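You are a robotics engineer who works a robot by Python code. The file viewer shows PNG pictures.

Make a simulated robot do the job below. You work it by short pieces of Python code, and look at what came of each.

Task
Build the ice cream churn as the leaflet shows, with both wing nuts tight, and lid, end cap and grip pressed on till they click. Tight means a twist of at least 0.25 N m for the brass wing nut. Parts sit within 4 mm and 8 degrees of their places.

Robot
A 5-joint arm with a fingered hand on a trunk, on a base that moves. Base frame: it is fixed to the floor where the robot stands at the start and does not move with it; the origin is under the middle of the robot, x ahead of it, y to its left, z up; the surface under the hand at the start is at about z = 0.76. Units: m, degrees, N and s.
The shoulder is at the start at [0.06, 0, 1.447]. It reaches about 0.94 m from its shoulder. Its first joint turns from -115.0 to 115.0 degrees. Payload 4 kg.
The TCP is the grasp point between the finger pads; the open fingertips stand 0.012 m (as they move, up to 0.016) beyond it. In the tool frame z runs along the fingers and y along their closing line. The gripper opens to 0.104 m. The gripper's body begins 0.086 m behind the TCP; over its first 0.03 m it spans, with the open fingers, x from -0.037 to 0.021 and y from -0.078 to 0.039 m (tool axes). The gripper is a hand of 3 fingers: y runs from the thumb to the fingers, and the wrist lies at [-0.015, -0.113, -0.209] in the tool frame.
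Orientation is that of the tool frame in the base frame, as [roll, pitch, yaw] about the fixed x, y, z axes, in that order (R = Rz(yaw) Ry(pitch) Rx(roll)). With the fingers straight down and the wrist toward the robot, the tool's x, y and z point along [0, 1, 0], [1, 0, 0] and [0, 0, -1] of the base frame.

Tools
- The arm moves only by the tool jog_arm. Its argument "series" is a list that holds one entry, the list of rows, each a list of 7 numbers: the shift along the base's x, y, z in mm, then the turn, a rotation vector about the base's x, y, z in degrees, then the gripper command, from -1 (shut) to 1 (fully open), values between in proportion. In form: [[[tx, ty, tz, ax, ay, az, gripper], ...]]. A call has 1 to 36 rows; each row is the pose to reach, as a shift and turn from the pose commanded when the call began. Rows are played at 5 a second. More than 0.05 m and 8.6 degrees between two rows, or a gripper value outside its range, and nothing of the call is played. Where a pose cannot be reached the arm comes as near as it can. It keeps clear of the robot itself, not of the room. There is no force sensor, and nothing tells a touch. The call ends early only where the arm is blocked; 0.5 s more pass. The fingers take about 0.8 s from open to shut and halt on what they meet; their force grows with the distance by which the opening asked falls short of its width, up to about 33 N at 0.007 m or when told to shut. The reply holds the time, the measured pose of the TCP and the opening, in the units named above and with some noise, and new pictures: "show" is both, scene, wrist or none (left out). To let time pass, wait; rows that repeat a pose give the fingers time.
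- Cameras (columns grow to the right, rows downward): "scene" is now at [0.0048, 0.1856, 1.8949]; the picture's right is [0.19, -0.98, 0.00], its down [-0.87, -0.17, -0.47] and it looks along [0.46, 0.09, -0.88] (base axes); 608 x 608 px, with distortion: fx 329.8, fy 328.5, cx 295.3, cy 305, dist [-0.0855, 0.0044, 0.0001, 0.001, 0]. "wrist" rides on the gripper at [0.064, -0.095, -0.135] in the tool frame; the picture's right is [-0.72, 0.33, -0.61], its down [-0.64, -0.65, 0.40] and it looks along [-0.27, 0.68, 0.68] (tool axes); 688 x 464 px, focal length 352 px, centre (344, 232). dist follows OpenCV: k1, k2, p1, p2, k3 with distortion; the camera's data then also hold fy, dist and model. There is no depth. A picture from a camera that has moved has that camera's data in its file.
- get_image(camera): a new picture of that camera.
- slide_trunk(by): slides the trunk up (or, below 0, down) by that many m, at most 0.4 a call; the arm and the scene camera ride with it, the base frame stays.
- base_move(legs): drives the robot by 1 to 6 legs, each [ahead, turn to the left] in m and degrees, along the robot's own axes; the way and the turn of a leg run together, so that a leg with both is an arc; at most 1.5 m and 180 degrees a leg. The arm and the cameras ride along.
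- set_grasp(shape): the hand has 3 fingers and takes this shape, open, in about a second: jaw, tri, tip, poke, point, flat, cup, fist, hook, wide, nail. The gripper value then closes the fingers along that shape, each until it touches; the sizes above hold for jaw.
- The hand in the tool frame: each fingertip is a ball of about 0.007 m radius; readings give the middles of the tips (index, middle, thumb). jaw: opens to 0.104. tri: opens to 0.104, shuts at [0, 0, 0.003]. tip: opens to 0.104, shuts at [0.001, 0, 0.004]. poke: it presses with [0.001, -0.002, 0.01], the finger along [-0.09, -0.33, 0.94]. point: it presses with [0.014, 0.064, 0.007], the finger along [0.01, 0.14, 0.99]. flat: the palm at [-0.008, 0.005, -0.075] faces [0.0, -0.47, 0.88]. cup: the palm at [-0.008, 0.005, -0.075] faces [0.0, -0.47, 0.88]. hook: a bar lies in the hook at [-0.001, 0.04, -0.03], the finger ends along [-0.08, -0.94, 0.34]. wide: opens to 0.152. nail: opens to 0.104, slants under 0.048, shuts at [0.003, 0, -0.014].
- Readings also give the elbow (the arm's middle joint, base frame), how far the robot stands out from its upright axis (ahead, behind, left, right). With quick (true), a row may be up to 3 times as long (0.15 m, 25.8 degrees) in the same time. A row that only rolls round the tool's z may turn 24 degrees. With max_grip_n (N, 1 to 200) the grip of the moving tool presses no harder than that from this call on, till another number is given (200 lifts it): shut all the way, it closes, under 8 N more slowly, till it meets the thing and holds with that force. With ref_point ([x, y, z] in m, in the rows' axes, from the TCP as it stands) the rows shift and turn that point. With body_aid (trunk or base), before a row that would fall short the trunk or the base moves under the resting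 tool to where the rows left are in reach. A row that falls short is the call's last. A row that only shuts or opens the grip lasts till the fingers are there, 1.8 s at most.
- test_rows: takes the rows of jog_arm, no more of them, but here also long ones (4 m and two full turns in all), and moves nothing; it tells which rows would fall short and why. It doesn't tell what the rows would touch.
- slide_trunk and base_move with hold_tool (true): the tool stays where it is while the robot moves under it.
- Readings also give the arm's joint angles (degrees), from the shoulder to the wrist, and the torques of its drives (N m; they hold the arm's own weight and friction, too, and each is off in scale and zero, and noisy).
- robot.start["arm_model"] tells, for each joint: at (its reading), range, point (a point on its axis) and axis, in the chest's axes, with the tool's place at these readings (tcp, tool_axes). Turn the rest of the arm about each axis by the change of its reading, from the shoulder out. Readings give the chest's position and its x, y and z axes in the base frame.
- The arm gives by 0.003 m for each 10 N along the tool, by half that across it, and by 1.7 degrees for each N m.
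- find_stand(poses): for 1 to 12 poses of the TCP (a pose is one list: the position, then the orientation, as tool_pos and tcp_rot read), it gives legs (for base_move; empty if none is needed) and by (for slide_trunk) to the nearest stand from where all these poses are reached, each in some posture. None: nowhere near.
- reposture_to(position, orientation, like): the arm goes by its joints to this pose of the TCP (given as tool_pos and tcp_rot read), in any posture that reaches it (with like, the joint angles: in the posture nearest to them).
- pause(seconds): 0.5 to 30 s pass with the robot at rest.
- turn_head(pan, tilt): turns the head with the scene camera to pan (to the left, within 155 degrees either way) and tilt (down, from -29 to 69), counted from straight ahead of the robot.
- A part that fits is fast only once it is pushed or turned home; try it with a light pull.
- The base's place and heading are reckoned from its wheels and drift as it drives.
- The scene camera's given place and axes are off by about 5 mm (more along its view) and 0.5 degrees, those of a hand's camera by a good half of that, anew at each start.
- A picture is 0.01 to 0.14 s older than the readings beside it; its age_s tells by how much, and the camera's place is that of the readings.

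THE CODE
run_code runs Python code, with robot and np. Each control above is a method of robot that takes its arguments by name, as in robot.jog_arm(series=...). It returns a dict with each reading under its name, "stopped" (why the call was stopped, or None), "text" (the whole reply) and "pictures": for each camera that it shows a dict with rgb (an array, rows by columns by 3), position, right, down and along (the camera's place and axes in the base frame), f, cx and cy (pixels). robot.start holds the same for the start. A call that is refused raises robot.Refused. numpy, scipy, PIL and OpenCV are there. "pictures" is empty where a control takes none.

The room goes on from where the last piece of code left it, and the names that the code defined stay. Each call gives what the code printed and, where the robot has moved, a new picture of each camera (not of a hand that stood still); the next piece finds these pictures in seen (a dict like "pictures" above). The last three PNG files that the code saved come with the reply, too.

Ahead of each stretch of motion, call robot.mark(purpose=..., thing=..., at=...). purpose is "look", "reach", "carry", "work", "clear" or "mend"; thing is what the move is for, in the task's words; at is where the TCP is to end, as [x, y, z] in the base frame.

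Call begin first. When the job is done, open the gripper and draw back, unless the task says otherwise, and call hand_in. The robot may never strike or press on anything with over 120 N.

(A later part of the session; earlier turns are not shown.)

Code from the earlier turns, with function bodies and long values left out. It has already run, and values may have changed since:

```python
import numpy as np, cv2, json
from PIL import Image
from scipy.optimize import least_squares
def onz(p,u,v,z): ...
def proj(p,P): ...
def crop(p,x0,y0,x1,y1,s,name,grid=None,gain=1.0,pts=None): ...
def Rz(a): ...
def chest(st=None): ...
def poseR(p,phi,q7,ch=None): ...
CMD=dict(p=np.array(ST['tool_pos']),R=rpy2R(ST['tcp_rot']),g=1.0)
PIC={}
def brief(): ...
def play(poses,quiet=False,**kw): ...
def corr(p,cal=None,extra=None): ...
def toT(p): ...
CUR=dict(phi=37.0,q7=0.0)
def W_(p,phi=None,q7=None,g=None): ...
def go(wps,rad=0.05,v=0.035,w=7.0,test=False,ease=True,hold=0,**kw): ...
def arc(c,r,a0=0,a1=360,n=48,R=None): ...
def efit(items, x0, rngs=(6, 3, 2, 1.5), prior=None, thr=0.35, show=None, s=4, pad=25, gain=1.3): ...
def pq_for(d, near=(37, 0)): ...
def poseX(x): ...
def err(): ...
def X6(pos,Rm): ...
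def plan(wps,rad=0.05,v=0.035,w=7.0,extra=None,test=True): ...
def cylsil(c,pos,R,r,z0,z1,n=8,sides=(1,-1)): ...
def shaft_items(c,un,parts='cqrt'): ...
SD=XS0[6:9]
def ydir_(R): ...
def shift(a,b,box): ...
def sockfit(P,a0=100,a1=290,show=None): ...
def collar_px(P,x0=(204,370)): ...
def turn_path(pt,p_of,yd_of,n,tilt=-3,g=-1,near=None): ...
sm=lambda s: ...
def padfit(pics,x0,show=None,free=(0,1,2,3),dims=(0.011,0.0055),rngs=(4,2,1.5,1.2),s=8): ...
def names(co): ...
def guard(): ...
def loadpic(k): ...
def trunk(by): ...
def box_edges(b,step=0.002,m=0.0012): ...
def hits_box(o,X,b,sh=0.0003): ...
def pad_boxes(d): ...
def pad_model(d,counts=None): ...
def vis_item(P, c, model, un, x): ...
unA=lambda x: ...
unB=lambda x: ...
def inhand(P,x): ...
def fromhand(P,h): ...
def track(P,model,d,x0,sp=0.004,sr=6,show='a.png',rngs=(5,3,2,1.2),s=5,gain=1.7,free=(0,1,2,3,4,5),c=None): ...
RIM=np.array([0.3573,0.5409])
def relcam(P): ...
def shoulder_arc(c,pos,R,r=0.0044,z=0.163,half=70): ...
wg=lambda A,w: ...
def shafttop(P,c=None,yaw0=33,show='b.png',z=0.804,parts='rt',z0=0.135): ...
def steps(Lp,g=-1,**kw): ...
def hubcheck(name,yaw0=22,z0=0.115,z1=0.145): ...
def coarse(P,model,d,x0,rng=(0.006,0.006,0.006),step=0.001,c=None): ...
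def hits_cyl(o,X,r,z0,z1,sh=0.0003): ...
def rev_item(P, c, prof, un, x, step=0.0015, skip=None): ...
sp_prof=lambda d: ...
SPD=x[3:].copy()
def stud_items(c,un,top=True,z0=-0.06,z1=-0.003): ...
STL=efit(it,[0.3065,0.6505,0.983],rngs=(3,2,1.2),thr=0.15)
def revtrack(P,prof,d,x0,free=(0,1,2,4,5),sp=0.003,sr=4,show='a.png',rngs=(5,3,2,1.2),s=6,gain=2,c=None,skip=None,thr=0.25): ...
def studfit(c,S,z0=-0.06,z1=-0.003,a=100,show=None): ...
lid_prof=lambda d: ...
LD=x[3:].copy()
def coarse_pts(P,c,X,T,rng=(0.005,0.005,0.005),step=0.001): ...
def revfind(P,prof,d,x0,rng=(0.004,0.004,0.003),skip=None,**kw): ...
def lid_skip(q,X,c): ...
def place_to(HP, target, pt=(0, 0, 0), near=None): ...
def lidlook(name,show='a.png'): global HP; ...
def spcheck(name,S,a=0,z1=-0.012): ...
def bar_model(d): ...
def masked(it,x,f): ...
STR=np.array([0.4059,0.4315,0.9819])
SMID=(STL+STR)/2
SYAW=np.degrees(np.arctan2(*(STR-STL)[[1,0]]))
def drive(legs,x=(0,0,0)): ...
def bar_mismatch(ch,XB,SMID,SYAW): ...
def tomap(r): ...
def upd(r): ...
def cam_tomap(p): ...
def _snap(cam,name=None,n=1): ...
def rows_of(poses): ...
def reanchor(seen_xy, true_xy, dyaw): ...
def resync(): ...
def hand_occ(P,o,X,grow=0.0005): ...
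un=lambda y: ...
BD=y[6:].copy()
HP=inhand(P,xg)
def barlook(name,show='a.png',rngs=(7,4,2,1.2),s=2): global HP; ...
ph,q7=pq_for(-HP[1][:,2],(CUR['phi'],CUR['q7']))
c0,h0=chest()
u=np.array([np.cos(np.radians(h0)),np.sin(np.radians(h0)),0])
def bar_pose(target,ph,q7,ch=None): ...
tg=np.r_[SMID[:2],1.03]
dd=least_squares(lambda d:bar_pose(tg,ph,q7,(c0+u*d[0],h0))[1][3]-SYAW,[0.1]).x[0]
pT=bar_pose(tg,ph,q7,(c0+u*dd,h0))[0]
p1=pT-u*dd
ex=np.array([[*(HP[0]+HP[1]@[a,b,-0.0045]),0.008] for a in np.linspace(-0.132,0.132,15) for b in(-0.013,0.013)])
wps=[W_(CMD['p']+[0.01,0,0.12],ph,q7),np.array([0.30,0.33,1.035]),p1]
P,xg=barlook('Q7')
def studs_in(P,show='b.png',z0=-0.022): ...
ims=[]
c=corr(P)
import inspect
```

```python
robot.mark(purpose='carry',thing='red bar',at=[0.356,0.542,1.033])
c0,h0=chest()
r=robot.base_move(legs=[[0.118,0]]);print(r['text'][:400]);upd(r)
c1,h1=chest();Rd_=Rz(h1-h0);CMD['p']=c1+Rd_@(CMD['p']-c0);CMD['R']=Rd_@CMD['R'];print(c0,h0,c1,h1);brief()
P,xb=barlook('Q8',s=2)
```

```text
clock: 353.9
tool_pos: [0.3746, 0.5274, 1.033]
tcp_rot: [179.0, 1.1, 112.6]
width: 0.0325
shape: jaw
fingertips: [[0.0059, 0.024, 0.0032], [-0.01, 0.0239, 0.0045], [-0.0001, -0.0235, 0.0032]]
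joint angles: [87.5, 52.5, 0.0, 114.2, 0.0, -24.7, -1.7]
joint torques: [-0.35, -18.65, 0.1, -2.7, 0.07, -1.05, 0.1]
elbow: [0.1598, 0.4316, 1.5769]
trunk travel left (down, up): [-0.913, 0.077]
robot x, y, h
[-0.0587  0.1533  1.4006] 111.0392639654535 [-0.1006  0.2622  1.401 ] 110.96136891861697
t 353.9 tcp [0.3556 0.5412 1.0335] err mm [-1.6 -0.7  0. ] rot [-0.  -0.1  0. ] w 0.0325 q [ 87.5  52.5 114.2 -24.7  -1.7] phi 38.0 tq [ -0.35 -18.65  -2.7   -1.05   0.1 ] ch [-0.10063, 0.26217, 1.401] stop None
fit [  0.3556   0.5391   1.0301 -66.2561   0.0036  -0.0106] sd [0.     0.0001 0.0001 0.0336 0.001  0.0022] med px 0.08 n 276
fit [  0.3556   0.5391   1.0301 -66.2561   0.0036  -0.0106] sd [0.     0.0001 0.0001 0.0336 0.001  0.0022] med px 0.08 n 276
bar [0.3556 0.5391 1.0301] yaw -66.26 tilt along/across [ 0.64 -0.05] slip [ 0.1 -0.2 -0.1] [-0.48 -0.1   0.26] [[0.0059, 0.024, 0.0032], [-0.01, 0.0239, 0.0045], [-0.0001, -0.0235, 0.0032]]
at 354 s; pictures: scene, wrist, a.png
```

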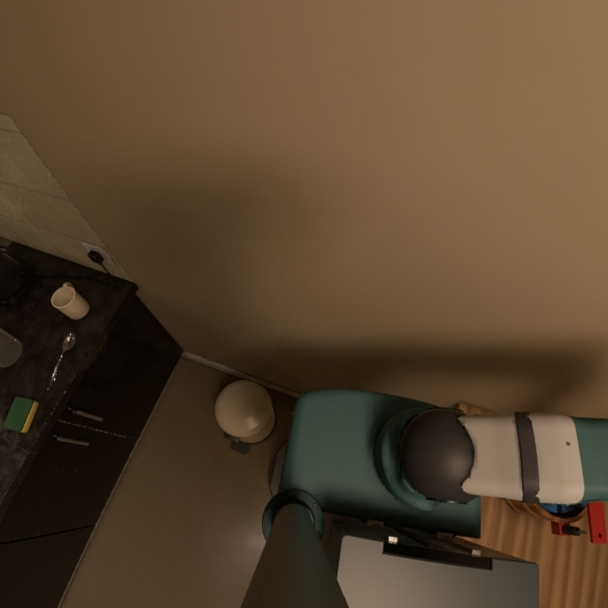

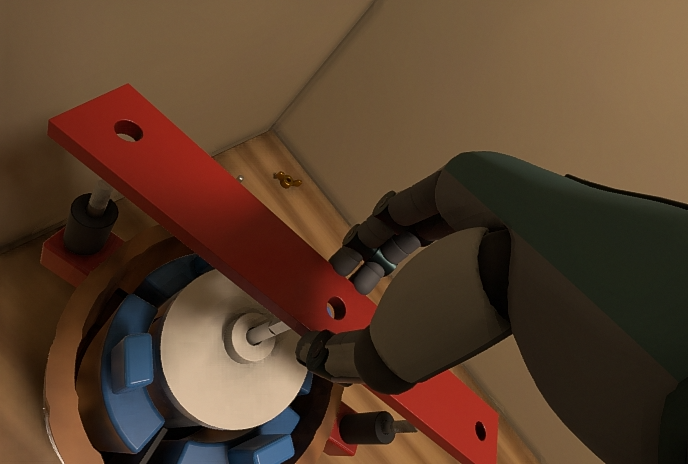

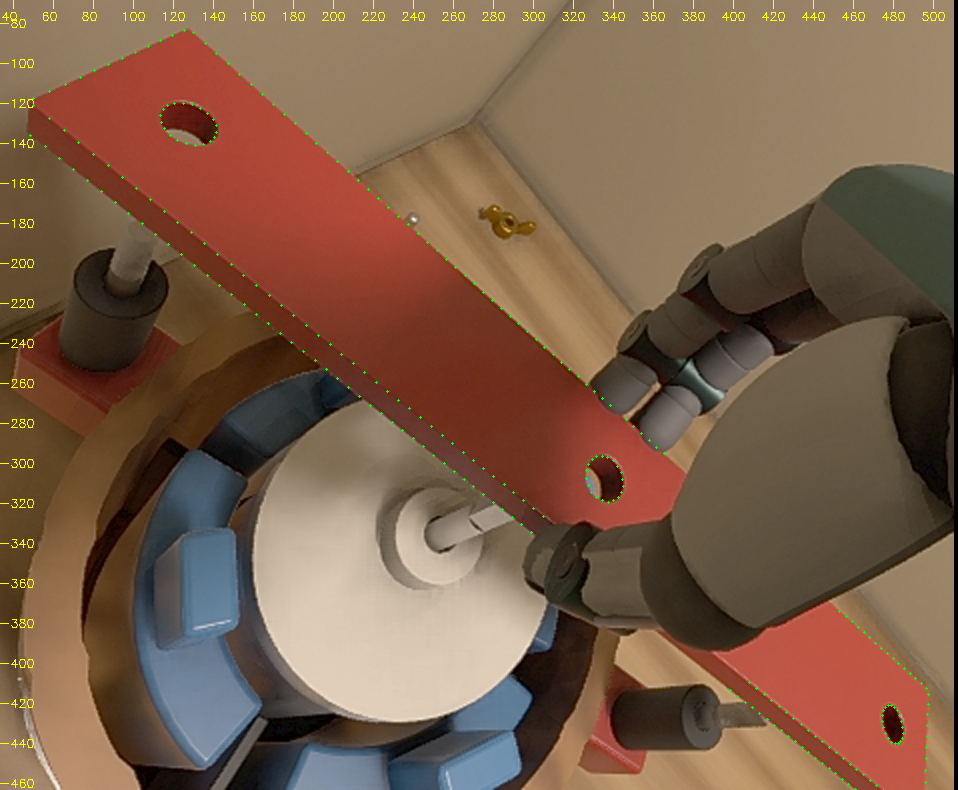

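```python
P=PIC['Q8'];c=corr(P)
xl=revfind(P,sp_prof,SPD,[*STL[:2],0.952],rng=(0.007,0.007,0.002),show='a.png',free=(0,1,2))
xr=revfind(P,sp_prof,SPD,[*STR[:2],0.952],rng=(0.007,0.007,0.002),show='b.png',free=(0,1,2))
xlid=revfind(P,lid_prof,LD,[*RIM[:2],0.941],rng=(0.007,0.007,0.002),show='c.png',free=(0,1,2),s=3)
print(xl[:3]-STL,xr[:3]-STR,xlid[:2]-RIM[:2],xlid[2])
```

```text
fit [0.3063 0.6507 0.9545] sd [0.0002 0.0002 0.0005] med px 0.22 n 140
fit [0.3063 0.6506 0.9545] sd [0.0002 0.0002 0.0005] med px 0.22 n 140
fit [0.4049 0.4338 0.9539] sd [0.0005 0.0004 0.0007] med px 0.10 n 106
fit [0.4049 0.4338 0.954 ] sd [0.0005 0.0004 0.0007] med px 0.10 n 106
fit [0.3575 0.5428 0.9414] sd [0.0001 0.     0.0002] med px 0.12 n 278
fit [0.3575 0.5428 0.9413] sd [0.0001 0.     0.0002] med px 0.12 n 278
[-0.0004 -0.0008 -0.0274] [-0.001   0.0023 -0.0279] [0.0002 0.0019] 0.9413479365023283
at 354 s; pictures: a.png, b.png, c.png
```

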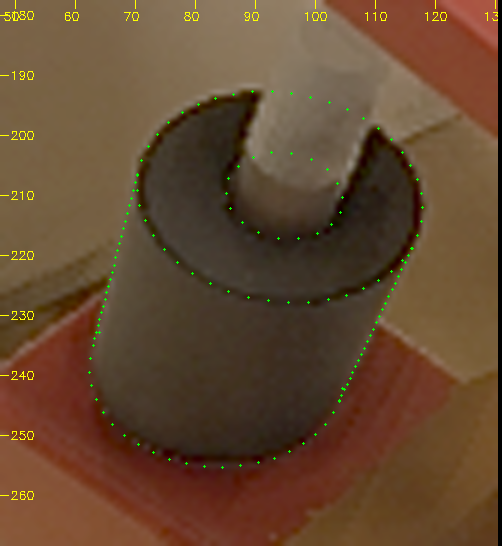

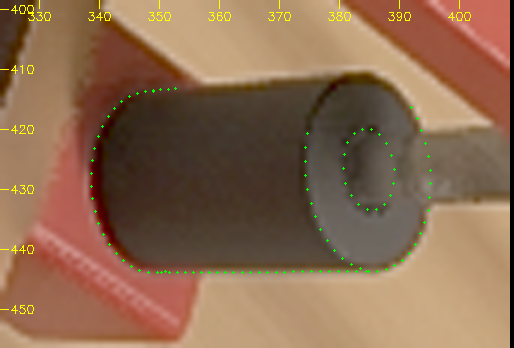

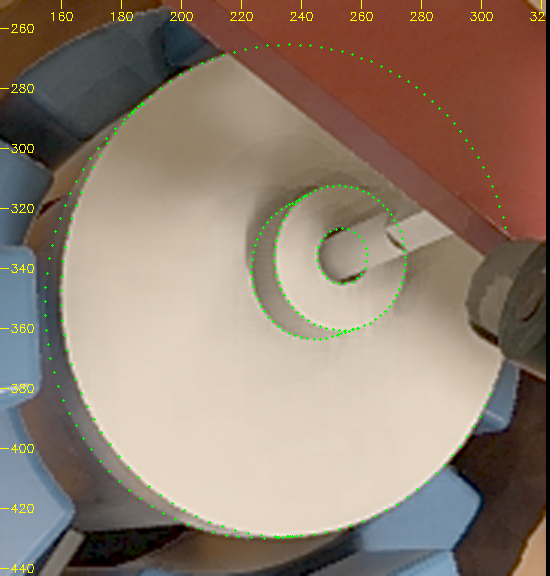

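```python
def spl(P,x0=None,show=True):
    c=corr(P);o={}
    for k,S in(('L',STL),('R',STR)):
        x=revtrack(P,sp_prof,SPD,[*(x0[k][:2] if x0 else S[:2]),0.9525],free=(0,1),show=None,rngs=(4,2.5,1.5,1.2),skip=lambda q,X,c:np.hypot(q[:,0],q[:,1])<0.006);o[k]=x[:3]
    return o
o=spl(P,{'L':xl+[0.001,0.001,0,0,0,0],'R':xr+[0.001,-0.001,0,0,0,0]});print(o['L']-STL,o['R']-STR,np.linalg.norm(o['L']-o['R']),np.degrees(np.arctan2(*(o['R']-o['L'])[[1,0]])))
sL=studfit(c,np.r_[o['L'][:2],STL[2]],z0=-0.026,z1=-0.010,a=0,show='a.png');sR=studfit(c,np.r_[o['R'][:2],STR[2]],z0=-0.022,z1=-0.003,a=0,show='b.png');print(sL-STL,sR-STR)
print(xb)
```

```text
fit [0.3068 0.6513] sd [0.0001 0.0001] med px 0.26 n 122
fit [0.3068 0.6512] sd [0.0001 0.0001] med px 0.26 n 122
fit [0.4059 0.4329] sd [0.0001 0.0001] med px 0.11 n 87
fit [0.4059 0.4329] sd [0.0001 0.0001] med px 0.11 n 87
[ 0.0001 -0.0002 -0.0294] [ 0.      0.0014 -0.0294] 0.23976336367536724 -65.58025281299437
fit [0.3066 0.651 ] sd [0.0005 0.0006] med px 0.09 n 42
fit [0.4061 0.4327] sd [0.0008 0.0006] med px 0.14 n 42
[-0.0001 -0.0005  0.    ] [0.0002 0.0012 0.    ]
[  0.3556   0.5391   1.0301 -66.2561   0.0036  -0.0106]
at 354 s; pictures: a.png, b.png
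```

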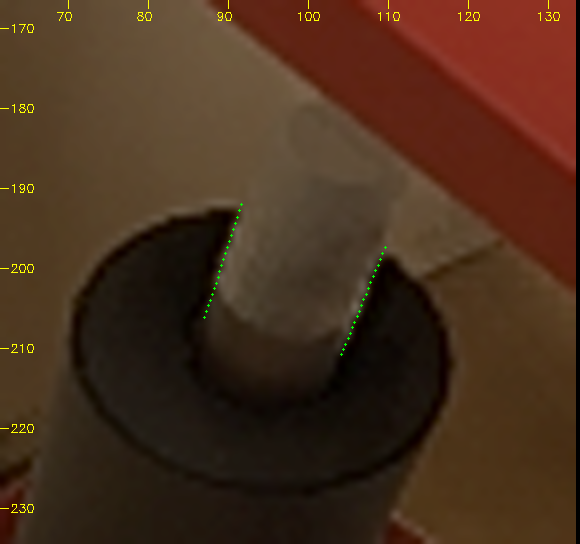

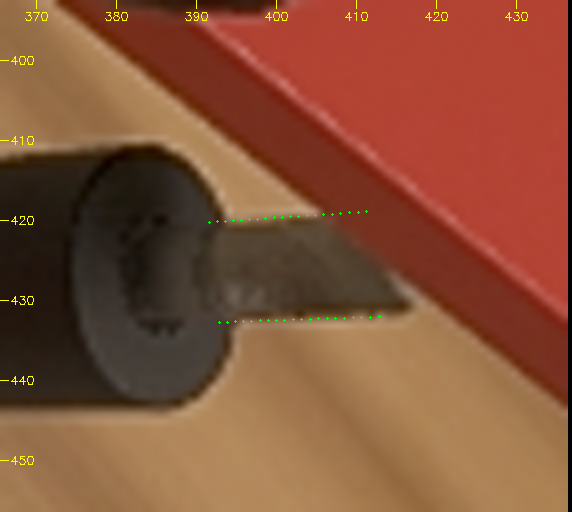

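```python
def shaftxy(P,x0,show='a.png',z0=0.944,z1=0.963):
    c=corr(P);un=lambda x:np.r_[x,0]
    return efit([(c,lambda x:cylsil(c,un(x),np.eye(3),SD[1],z0,z1,14))],x0,rngs=(4,2.5,1.5),thr=0.15,prior=lambda x:(x-np.array(x0))/0.001*0.3,show=show,s=8)
print(SD)
sx=shaftxy(P,[0.3582,0.5432])
tgt=[0.3570,0.5424,1.006]
for dq in(-1.5,-1,-0.5,0,0.5,1,1.5):
    p,x=bar_pose(tgt,CUR['phi'],CUR['q7']+dq);print(dq,p,x[3],np.round(np.degrees(Rz(-x[3])[:2,:2]@x[4:6]),2))
print(CUR,err())
```

```text
[0.0051 0.0047 0.0035]
fit [0.3572 0.5429] sd [0.0014 0.0002] med px 0.09 n 30
-1.5 [0.3568 0.5448 1.0094] -64.7042944521667 [ 0.49 -0.92]
-1 [0.3568 0.5447 1.0094] -65.13685061634853 [ 0.5  -0.62]
-0.5 [0.3569 0.5447 1.0095] -65.56930307496464 [ 0.5  -0.31]
0 [0.3569 0.5447 1.0095] -66.00165467959917 [ 0.5 -0. ]
0.5 [0.3569 0.5447 1.0095] -66.43390828869902 [0.5  0.31]
1 [0.3569 0.5447 1.0095] -66.86606676782826 [0.5  0.61]
1.5 [0.357  0.5447 1.0095] -67.29813298992205 [0.5  0.92]
{'phi': np.float64(37.896931080561615), 'q7': np.float64(-1.6074568357626748)} [-0.0016 -0.0007  0.    ]
at 354 s; pictures: a.png
```

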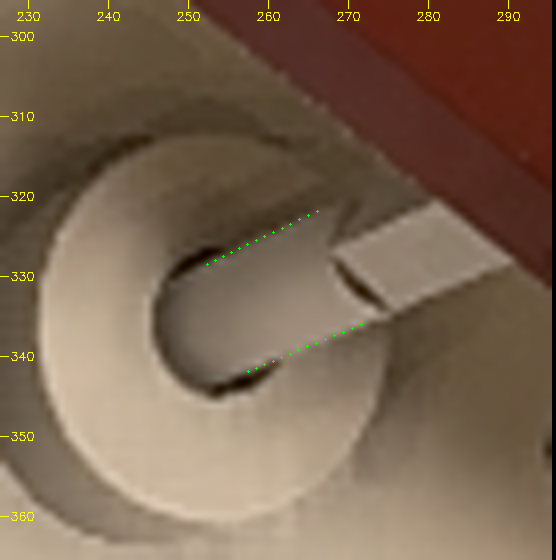

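```python
robot.mark(purpose='carry',thing='red bar',at=[0.3565,0.5445,0.965])
ph,q7=CUR['phi'],CUR['q7']-0.6
p,x=bar_pose([0.3570,0.5424,1.0045],ph,q7);p=p-0.6*err()
go([W_(p,ph,q7,-1)],v=0.012)
P,xb=barlook('Q9',s=2);o=spl(P)
def holes(x): pos,R=poseX(x);return pos-R[:,0]*BD[3]-R[:,2]*BD[2],pos-R[:,2]*BD[2],pos+R[:,0]*BD[3]-R[:,2]*BD[2]
hl,hm,hr=holes(xb);print('L',hl,hl[:2]-o['L'][:2],'R',hr,hr[:2]-o['R'][:2],'M',hm)
```

```text
t 355.2 tcp [0.356  0.5453 1.0083] err mm [-1.8  0.1  0.3] rot [ 0.1  0.  -0.2] w 0.0325 q [ 87.2  56.7 111.7 -26.4  -2. ] phi 38.0 tq [  0.4  -19.47  -2.    -1.16   0.08] ch [-0.1009, 0.26397, 1.4007] stop None
fit [  0.356    0.5432   1.0047 -65.7368  -0.0015  -0.0089] sd [0.     0.0001 0.0001 0.033  0.001  0.0022] med px 0.09 n 276
fit [  0.356    0.5432   1.0047 -65.7368  -0.0015  -0.0089] sd [0.     0.0001 0.0001 0.033  0.001  0.0022] med px 0.09 n 276
bar [0.356  0.5432 1.0047] yaw -65.74 tilt along/across [ 0.43 -0.29] slip [-0. -0. -0.] [ 0.08 -0.02  0.03] [[0.0059, 0.024, 0.0032], [-0.01, 0.0239, 0.0045], [-0.0001, -0.0235, 0.0032]]
fit [0.307  0.6518] sd [0.0001 0.0001] med px 0.19 n 117
fit [0.307  0.6518] sd [0.0001 0.0001] med px 0.20 n 117
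fit [0.4055 0.4334] sd [0.0001 0.0001] med px 0.15 n 104
fit [0.4055 0.4334] sd [0.0001 0.0001] med px 0.16 n 99
L [0.3065 0.6532 0.995 ] [-0.0005  0.0015] R [0.4057 0.4332 0.9962] [ 0.0002 -0.0002] M [0.3561 0.5432 0.9956]
at 355 s; pictures: scene, wrist, a.png
```

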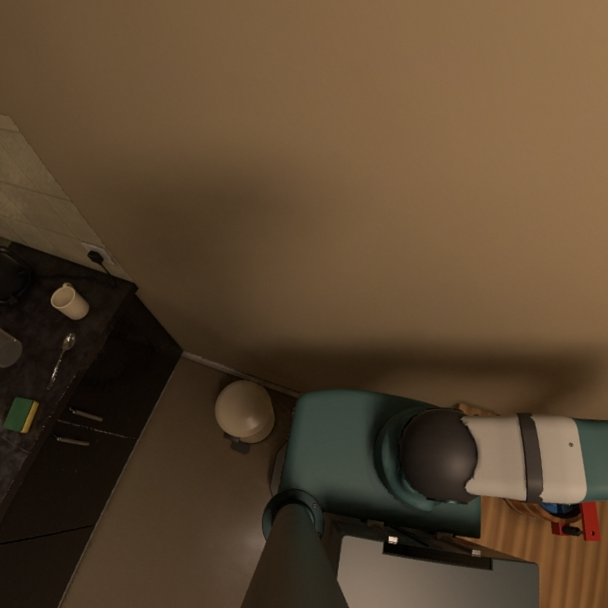

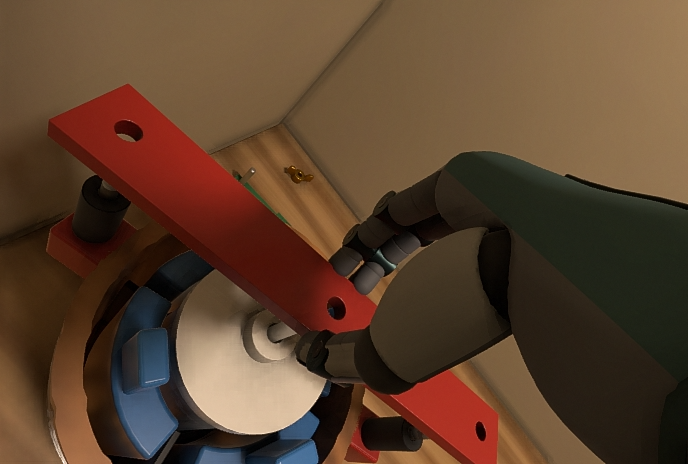

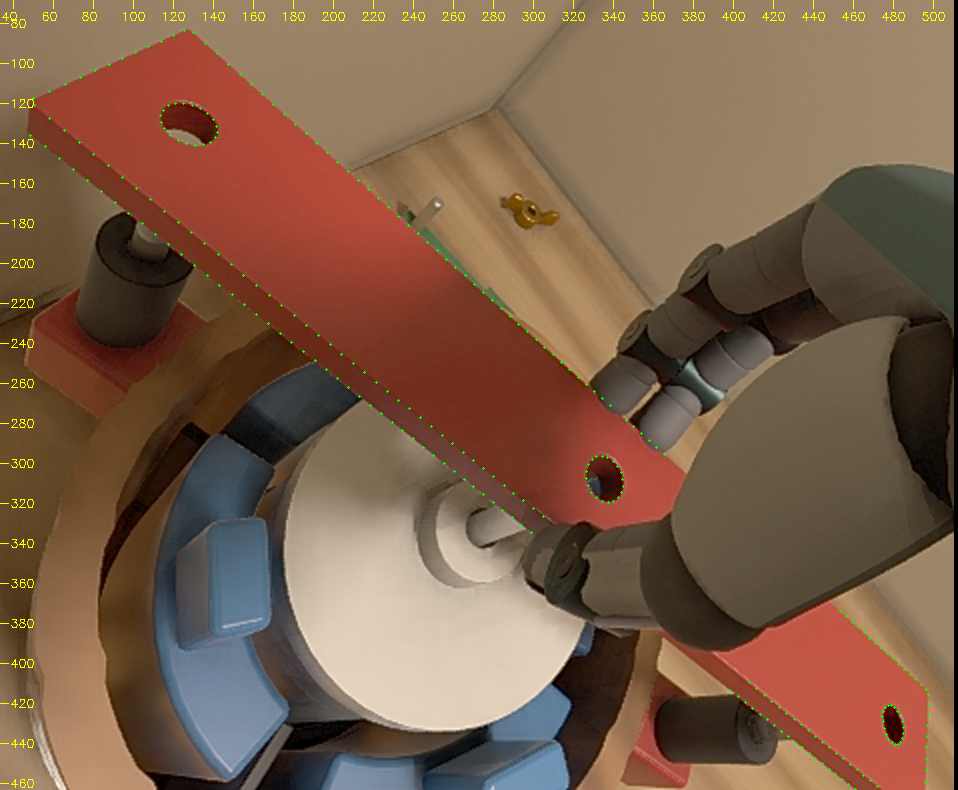

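```python
p0=CMD['p'].copy()
steps([p0+[0.0005,-0.0004,-0.003],p0+[0.0006,-0.0005,-0.006],p0+[0.0006,-0.0005,-0.0085],p0+[0.0005,-0.0005,-0.0105]])
P,xb=barlook('Q10',s=2);o=spl(P)
hl,hm,hr=holes(xb);print('L',hl,hl[:2]-o['L'][:2],'R',hr,hr[:2]-o['R'][:2],'M',hm)
crop(P,270,260,400,370,6,'b.png',gain=1.6)
```

```text
t 356.4 tcp [0.3558 0.5444 0.9974] err mm [-2.5 -0.3 -0.1] rot [ 0.  -0.1  0. ] w 0.0325 q [ 87.3  58.4 110.8 -27.2  -2.1] phi 38.0 tq [  0.19 -18.61  -2.36  -1.02   0.05] ch [-0.101, 0.26396, 1.4007] stop None
fit [  0.3556   0.542    0.9939 -65.7347  -0.0025  -0.012 ] sd [0.     0.0001 0.0001 0.0333 0.001  0.0022] med px 0.10 n 276
fit [  0.3556   0.542    0.9939 -65.7345  -0.0025  -0.012 ] sd [0.     0.0001 0.0001 0.0333 0.001  0.0022] med px 0.10 n 277
bar [0.3556 0.542  0.9939] yaw -65.73 tilt along/across [ 0.57 -0.41] slip [-0. -0. -0.] [-0.07 -0.01  0.  ] [[0.0059, 0.024, 0.0032], [-0.01, 0.0239, 0.0045], [-0.0001, -0.0235, 0.0032]]
fit [0.3061 0.6511] sd [0.     0.0001] med px 0.19 n 109
fit [0.3061 0.6511] sd [0.     0.0001] med px 0.19 n 108
fit [0.4047 0.4332] sd [0.0001 0.0001] med px 0.17 n 95
fit [0.4047 0.4332] sd [0.0001 0.0001] med px 0.18 n 93
L [0.3061 0.652  0.9838] [-0.      0.0009] R [0.4053 0.432  0.9856] [ 0.0006 -0.0012] M [0.3557 0.542  0.9847]
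at 356 s; pictures: scene, wrist, a.png, b.png
```

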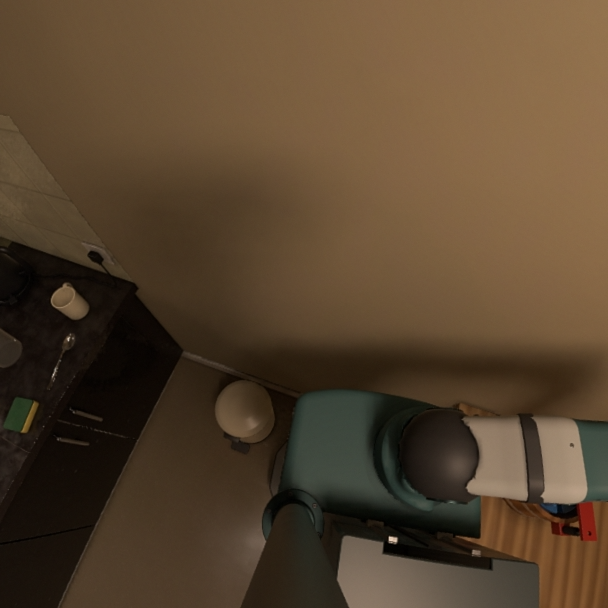

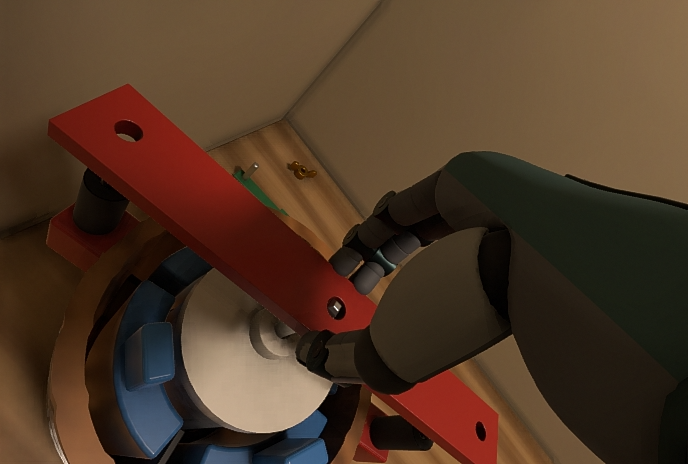

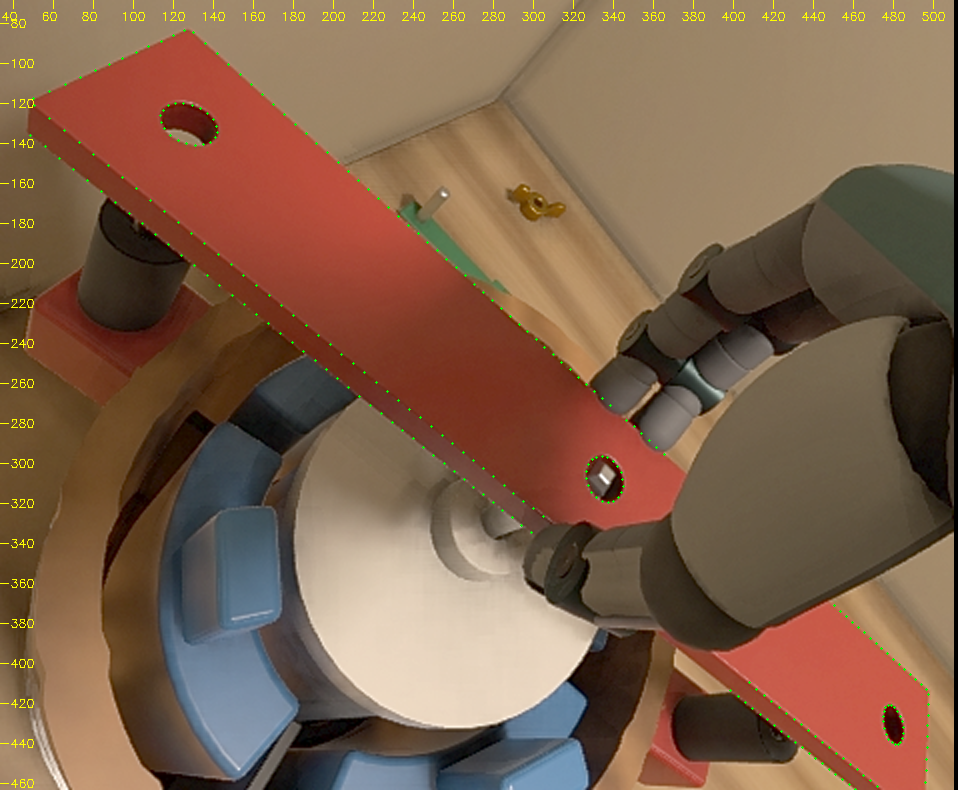

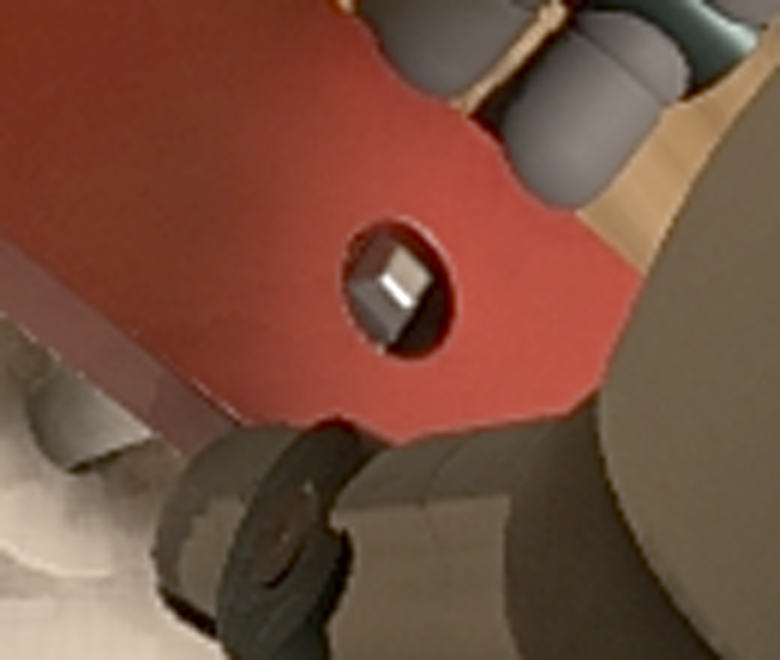

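```python
p0=CMD['p'].copy()
steps([p0+[0,0,-z] for z in(0.002,0.004,0.006,0.009,0.012)])
P,xb=barlook('Q11',s=2)
```

```text
t 357.8 tcp [0.3558 0.5451 0.9846] err mm [-2.5  0.4 -0.9] rot [ 0. -0.  0.] w 0.0319 q [ 87.3  60.5 109.5 -27.9  -2.1] phi 37.9 tq [  0.46 -19.08  -2.02  -1.09   0.  ] ch [-0.1009, 0.26406, 1.4007] stop None
fit [  0.3562   0.5428   0.9808 -65.0468  -0.0358  -0.0156] sd [0.     0.0001 0.0001 0.0343 0.0011 0.0023] med px 0.14 n 276
fit [  0.3562   0.5428   0.9808 -65.0467  -0.0358  -0.0155] sd [0.     0.0001 0.0001 0.0344 0.0011 0.0023] med px 0.14 n 275
bar [0.3562 0.5428 0.9808] yaw -65.05 tilt along/across [-0.06 -2.23] slip [-0.1  0.1  0.2] [ 0.62 -1.81 -0.71] [[0.0058, 0.0239, 0.0043], [-0.01, 0.0239, 0.0045], [-0.0001, -0.0235, 0.0032]]
at 358 s; pictures: scene, wrist, a.png
```

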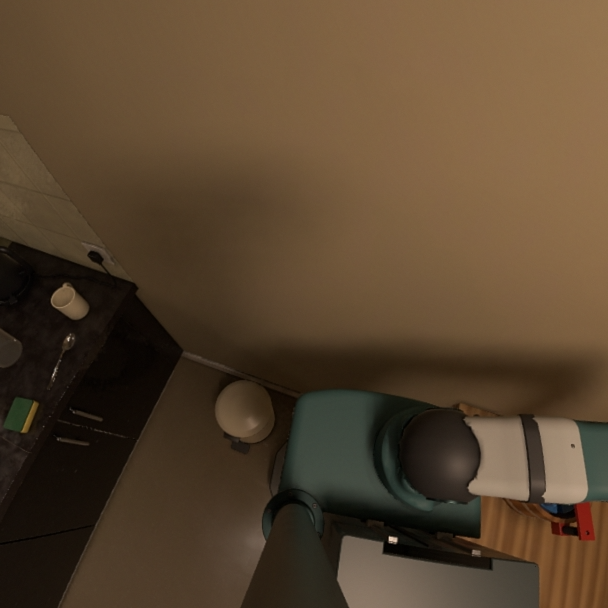

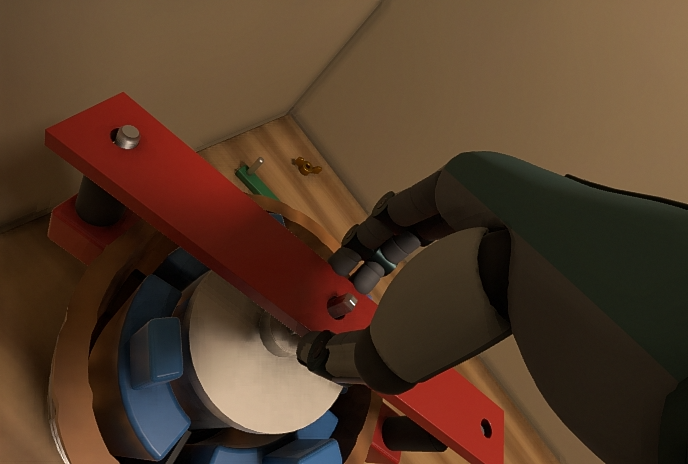

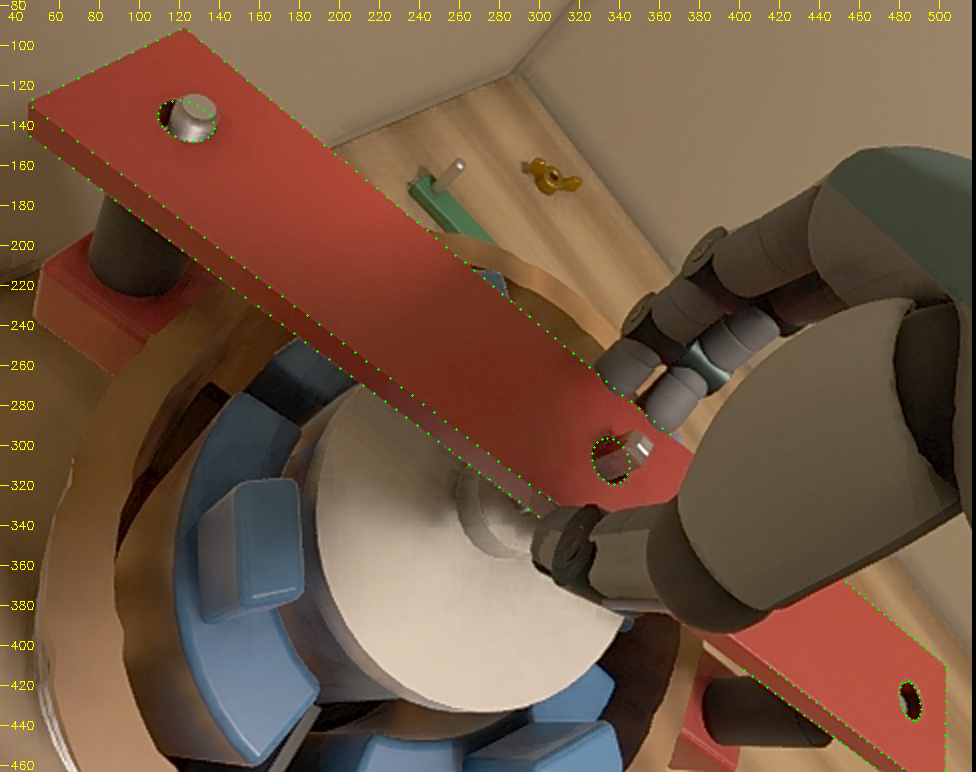

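```python
o=spl(P)
hl,hm,hr=holes(xb);print('L',hl,hl[:2]-o['L'][:2],'R',hr,hr[:2]-o['R'][:2],'M',hm)
c=corr(P)
a=crop(P,465,410,510,450,14,None,gain=2.2,pts=proj(c,arc(np.r_[o['R'][:2],STR[2]],0.003,n=12)[0]));b=crop(P,105,115,150,155,14,None,gain=1.6,pts=proj(c,arc(np.r_[o['L'][:2],STL[2]],0.003,n=12)[0]))
Image.fromarray(np.hstack([b,a])).save('a.png')
crop(P,315,275,375,330,12,'b.png',gain=1.8)
```

```text
fit [0.3063 0.6516] sd [0.0001 0.0001] med px 0.25 n 78
fit [0.3063 0.6516] sd [0.0001 0.0001] med px 0.25 n 78
fit [0.4047 0.4337] sd [0.0001 0.0001] med px 0.15 n 97
fit [0.4047 0.4337] sd [0.0001 0.0001] med px 0.16 n 93
L [0.3055 0.6518 0.9669] [-0.0008  0.0002] R [0.4073 0.4331 0.9764] [ 0.0026 -0.0006] M [0.3564 0.5424 0.9717]
at 358 s; pictures: a.png, b.png
```

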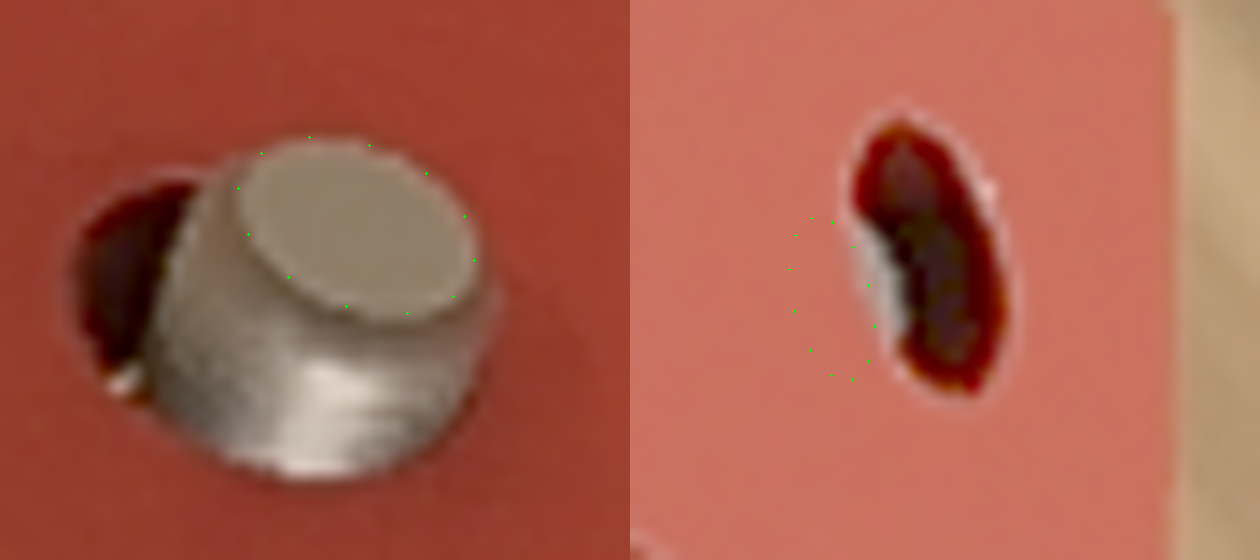

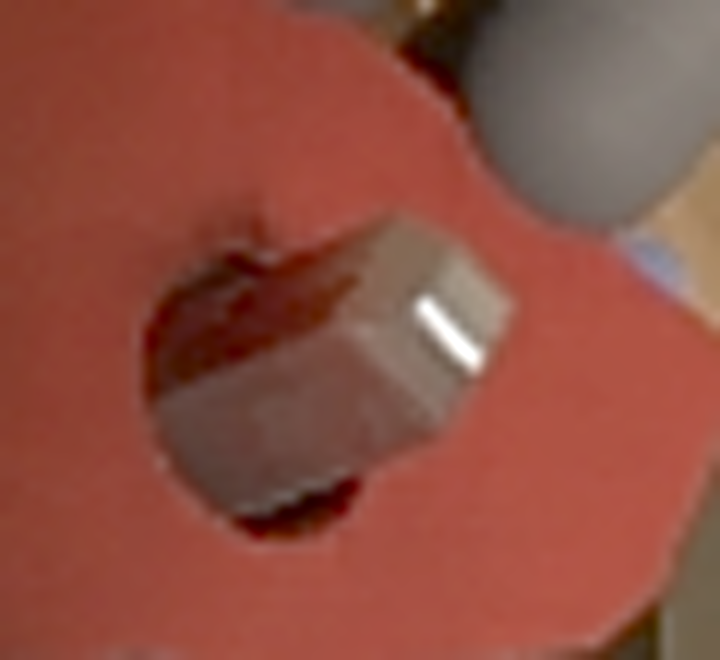

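```python
p0=CMD['p'].copy();ph=CUR['phi'];q0_=CUR['q7']
rows=[]
for z,dq in((0.002,0.4),(0.004,0.8),(0.007,0.8),(0.010,0.8)):
    p=p0+[0,-0.0003,-z];rows.append((p,poseR(p,ph,q0_+dq)[0],-1))
play(rows);CUR['q7']=q0_+0.8
P,xb=barlook('Q12',s=2);print(holes(xb))
```

```text
t 359.0 tcp [0.3561 0.5448 0.9759] err mm [-2.2  0.4  0.4] rot [0.1 0.1 0. ] w 0.0319 q [ 87.4  61.9 108.6 -28.3  -1.2] phi 37.8 tq [  0.25 -19.13  -2.16  -0.98   0.04] ch [-0.1009, 0.26397, 1.4007] stop None
fit [  0.3562   0.5425   0.9722 -65.7397  -0.0244  -0.0099] sd [0.     0.0001 0.0001 0.0359 0.0011 0.0023] med px 0.14 n 277
fit [  0.3562   0.5425   0.9722 -65.7394  -0.0244  -0.0099] sd [0.     0.0001 0.0001 0.0359 0.0011 0.0023] med px 0.14 n 277
bar [0.3562 0.5425 0.9722] yaw -65.74 tilt along/across [-0.06 -1.51] slip [-0.1 -0.  -0. ] [-0.13  0.14 -0.08] [[0.0058, 0.0239, 0.0043], [-0.01, 0.0239, 0.0045], [-0.0001, -0.0235, 0.0032]]
(array([0.3067, 0.6522, 0.9599]), array([0.3562, 0.5422, 0.963 ]), array([0.4058, 0.4322, 0.9662]))
at 359 s; pictures: scene, wrist, a.png
```

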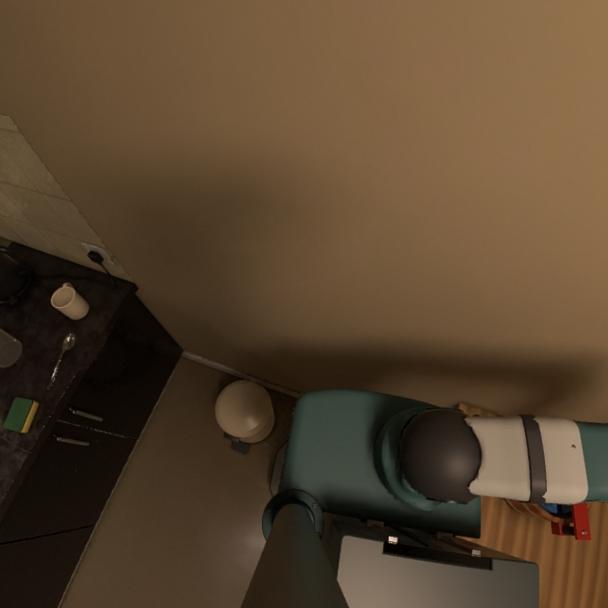

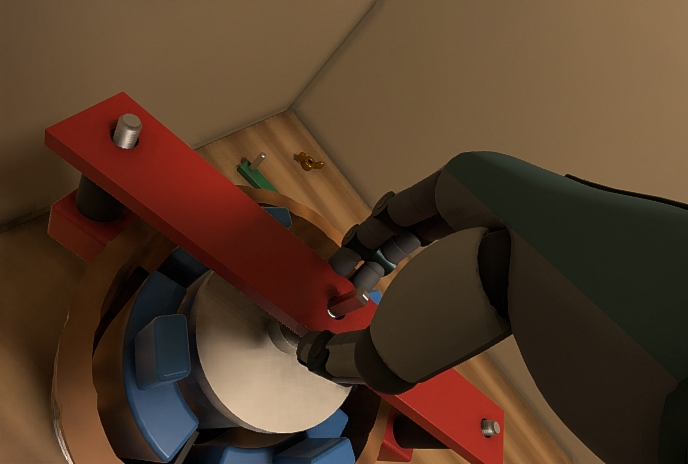

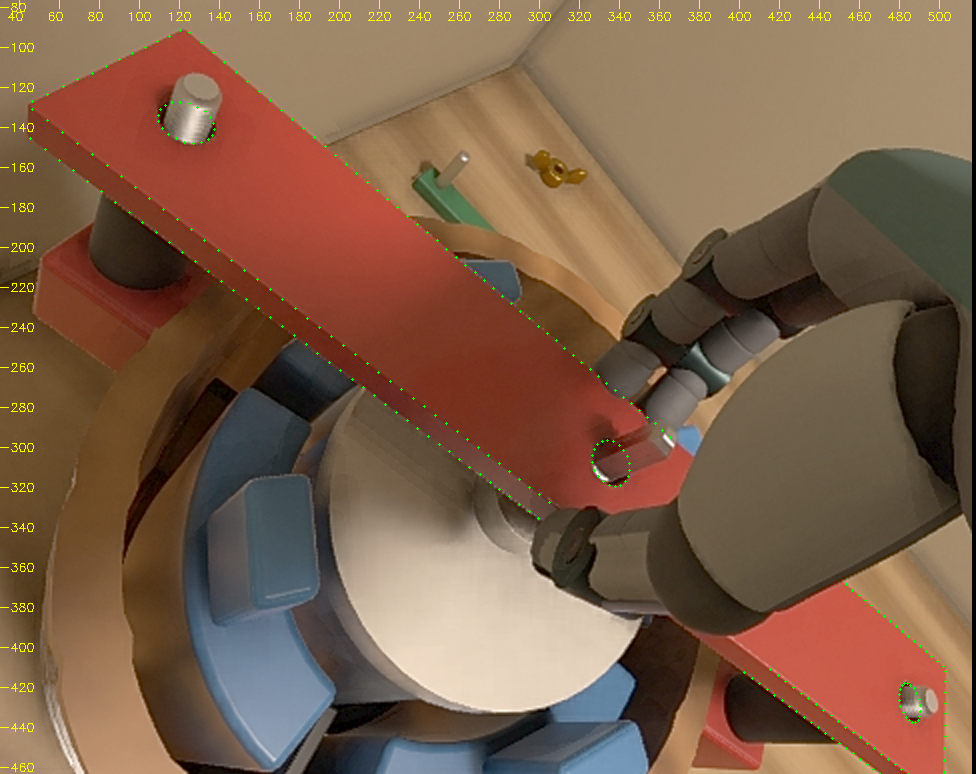

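```python
p0=CMD['p'].copy()
steps([p0+[0,0,-z] for z in(0.004,0.008,0.0105,0.012)])
P,xb=barlook('Q13',s=2);print(holes(xb))
```

```text
t 360.2 tcp [0.3563 0.5439 0.9644] err mm [-1.9 -0.4  1. ] rot [-0.   0.2 -0. ] w 0.0319 q [ 87.4  63.8 107.4 -29.   -1.3] phi 37.8 tq [  0.4  -18.03  -1.61  -0.6    0.  ] ch [-0.10129, 0.26375, 1.4008] stop None
fit [  0.3567   0.5409   0.9616 -65.6431  -0.001    0.0062] sd [0.     0.0001 0.0001 0.0397 0.0012 0.0023] med px 0.17 n 277
fit [  0.3567   0.5409   0.9616 -65.6426  -0.0011   0.0063] sd [0.     0.0001 0.0001 0.0396 0.0012 0.0023] med px 0.18 n 277
bar [0.3567 0.5409 0.9616] yaw -65.64 tilt along/across [-0.36  0.09] slip [-0.1 -0.1 -0.5] [ 0.24  1.66 -0.09] [[0.0058, 0.0239, 0.0043], [-0.01, 0.0239, 0.0045], [-0.0019, -0.0241, 0.003]]
(array([0.3068, 0.6508, 0.9526]), array([0.3566, 0.5409, 0.9524]), array([0.4064, 0.4309, 0.9523]))
at 360 s; pictures: scene, wrist, a.png
```

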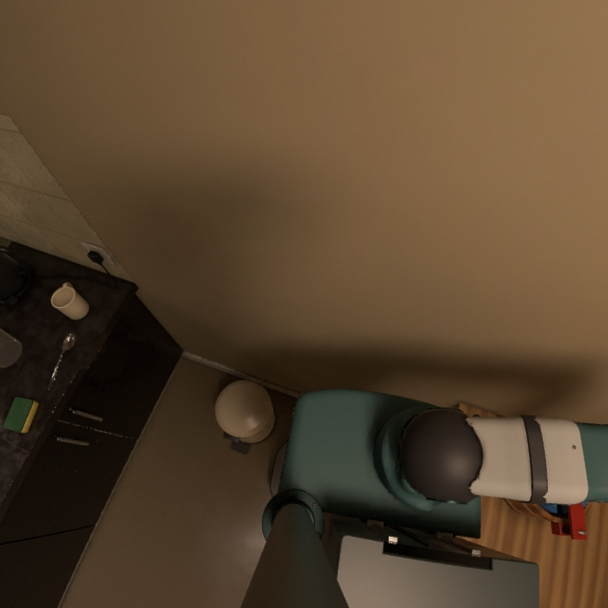

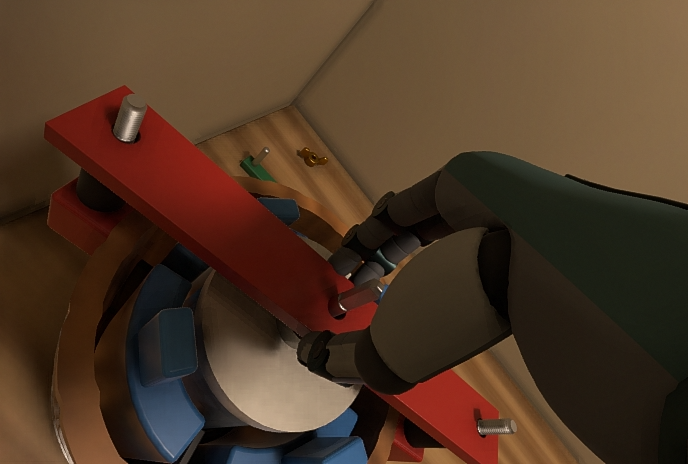

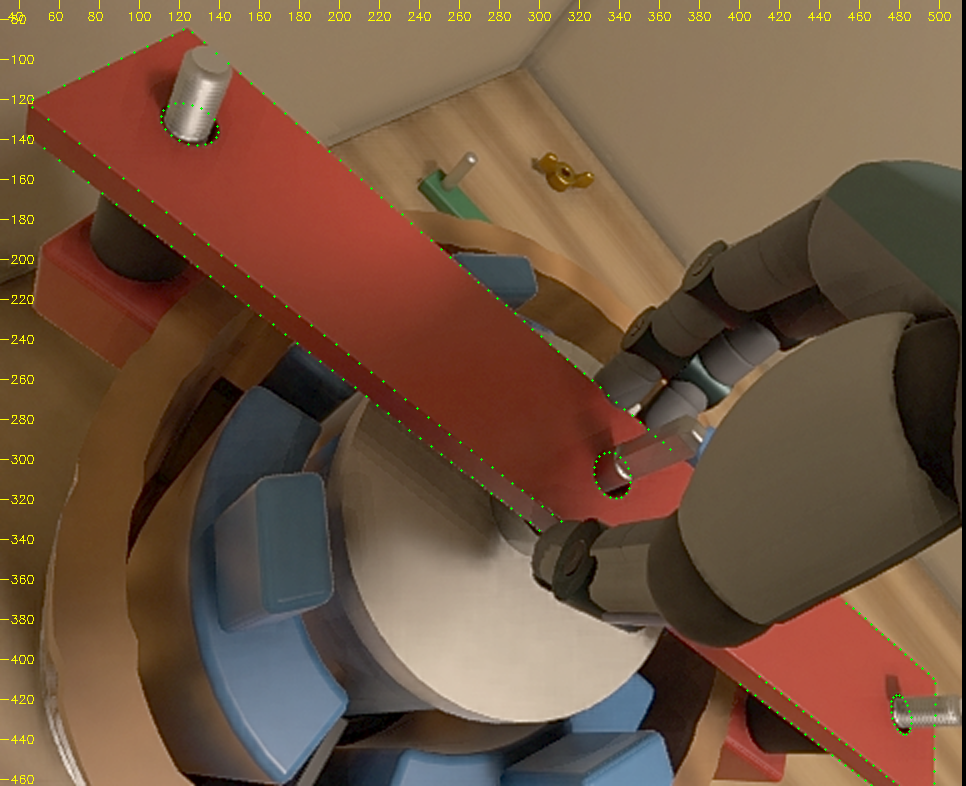

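```python
import os
print(list(PIC.keys()));print(sorted(os.listdir('.')));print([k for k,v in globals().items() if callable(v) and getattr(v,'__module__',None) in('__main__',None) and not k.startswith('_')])
```

```text
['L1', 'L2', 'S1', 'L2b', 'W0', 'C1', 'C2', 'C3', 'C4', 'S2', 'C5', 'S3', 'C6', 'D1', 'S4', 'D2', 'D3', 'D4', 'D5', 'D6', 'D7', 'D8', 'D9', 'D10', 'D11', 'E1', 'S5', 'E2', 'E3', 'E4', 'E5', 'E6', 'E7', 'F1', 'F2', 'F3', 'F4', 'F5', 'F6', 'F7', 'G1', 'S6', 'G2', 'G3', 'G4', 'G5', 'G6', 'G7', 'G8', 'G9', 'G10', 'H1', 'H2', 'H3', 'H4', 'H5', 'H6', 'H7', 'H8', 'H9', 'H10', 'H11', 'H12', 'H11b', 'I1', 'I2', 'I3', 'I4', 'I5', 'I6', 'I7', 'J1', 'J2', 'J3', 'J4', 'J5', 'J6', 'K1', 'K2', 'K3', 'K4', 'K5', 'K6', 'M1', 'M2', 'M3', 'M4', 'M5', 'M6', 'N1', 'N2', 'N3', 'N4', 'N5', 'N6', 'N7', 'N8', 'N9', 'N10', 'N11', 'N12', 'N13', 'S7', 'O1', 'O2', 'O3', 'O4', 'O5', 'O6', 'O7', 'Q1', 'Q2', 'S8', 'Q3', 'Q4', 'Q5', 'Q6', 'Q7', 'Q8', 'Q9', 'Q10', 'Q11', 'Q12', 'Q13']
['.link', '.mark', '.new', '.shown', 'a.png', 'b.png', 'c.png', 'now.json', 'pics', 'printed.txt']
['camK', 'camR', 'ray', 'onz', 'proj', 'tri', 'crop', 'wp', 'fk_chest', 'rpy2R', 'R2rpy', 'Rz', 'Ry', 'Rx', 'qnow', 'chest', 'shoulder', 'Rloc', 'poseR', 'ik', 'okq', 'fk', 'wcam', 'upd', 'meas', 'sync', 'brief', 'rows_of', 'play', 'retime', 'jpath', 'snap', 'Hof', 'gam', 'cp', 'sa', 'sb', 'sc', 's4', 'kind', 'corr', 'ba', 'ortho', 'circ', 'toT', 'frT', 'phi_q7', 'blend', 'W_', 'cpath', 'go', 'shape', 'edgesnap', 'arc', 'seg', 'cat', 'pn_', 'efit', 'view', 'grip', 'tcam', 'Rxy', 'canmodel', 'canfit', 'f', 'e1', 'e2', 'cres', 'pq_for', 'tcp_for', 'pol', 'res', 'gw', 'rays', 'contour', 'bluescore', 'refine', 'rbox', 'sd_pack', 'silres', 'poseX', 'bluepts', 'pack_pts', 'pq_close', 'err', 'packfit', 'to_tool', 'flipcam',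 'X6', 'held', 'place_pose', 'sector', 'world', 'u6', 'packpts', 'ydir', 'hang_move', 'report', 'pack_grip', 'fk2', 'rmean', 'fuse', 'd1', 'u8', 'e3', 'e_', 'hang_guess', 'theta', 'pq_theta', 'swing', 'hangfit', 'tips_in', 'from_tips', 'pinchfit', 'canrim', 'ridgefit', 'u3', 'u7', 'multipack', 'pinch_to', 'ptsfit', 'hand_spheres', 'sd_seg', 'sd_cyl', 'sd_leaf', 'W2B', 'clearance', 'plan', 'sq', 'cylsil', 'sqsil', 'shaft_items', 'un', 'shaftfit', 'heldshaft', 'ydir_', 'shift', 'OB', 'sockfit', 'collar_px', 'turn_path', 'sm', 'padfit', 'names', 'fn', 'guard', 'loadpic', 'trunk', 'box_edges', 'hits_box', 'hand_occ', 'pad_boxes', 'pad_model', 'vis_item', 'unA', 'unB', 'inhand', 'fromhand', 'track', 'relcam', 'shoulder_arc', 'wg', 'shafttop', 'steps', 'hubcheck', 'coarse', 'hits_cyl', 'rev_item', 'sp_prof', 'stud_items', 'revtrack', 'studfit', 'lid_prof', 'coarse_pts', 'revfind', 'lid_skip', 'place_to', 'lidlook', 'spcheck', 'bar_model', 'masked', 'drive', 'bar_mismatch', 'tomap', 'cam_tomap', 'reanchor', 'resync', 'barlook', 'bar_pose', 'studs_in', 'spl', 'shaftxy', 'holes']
at 360 s; pictures: none, as the robot has not moved
```

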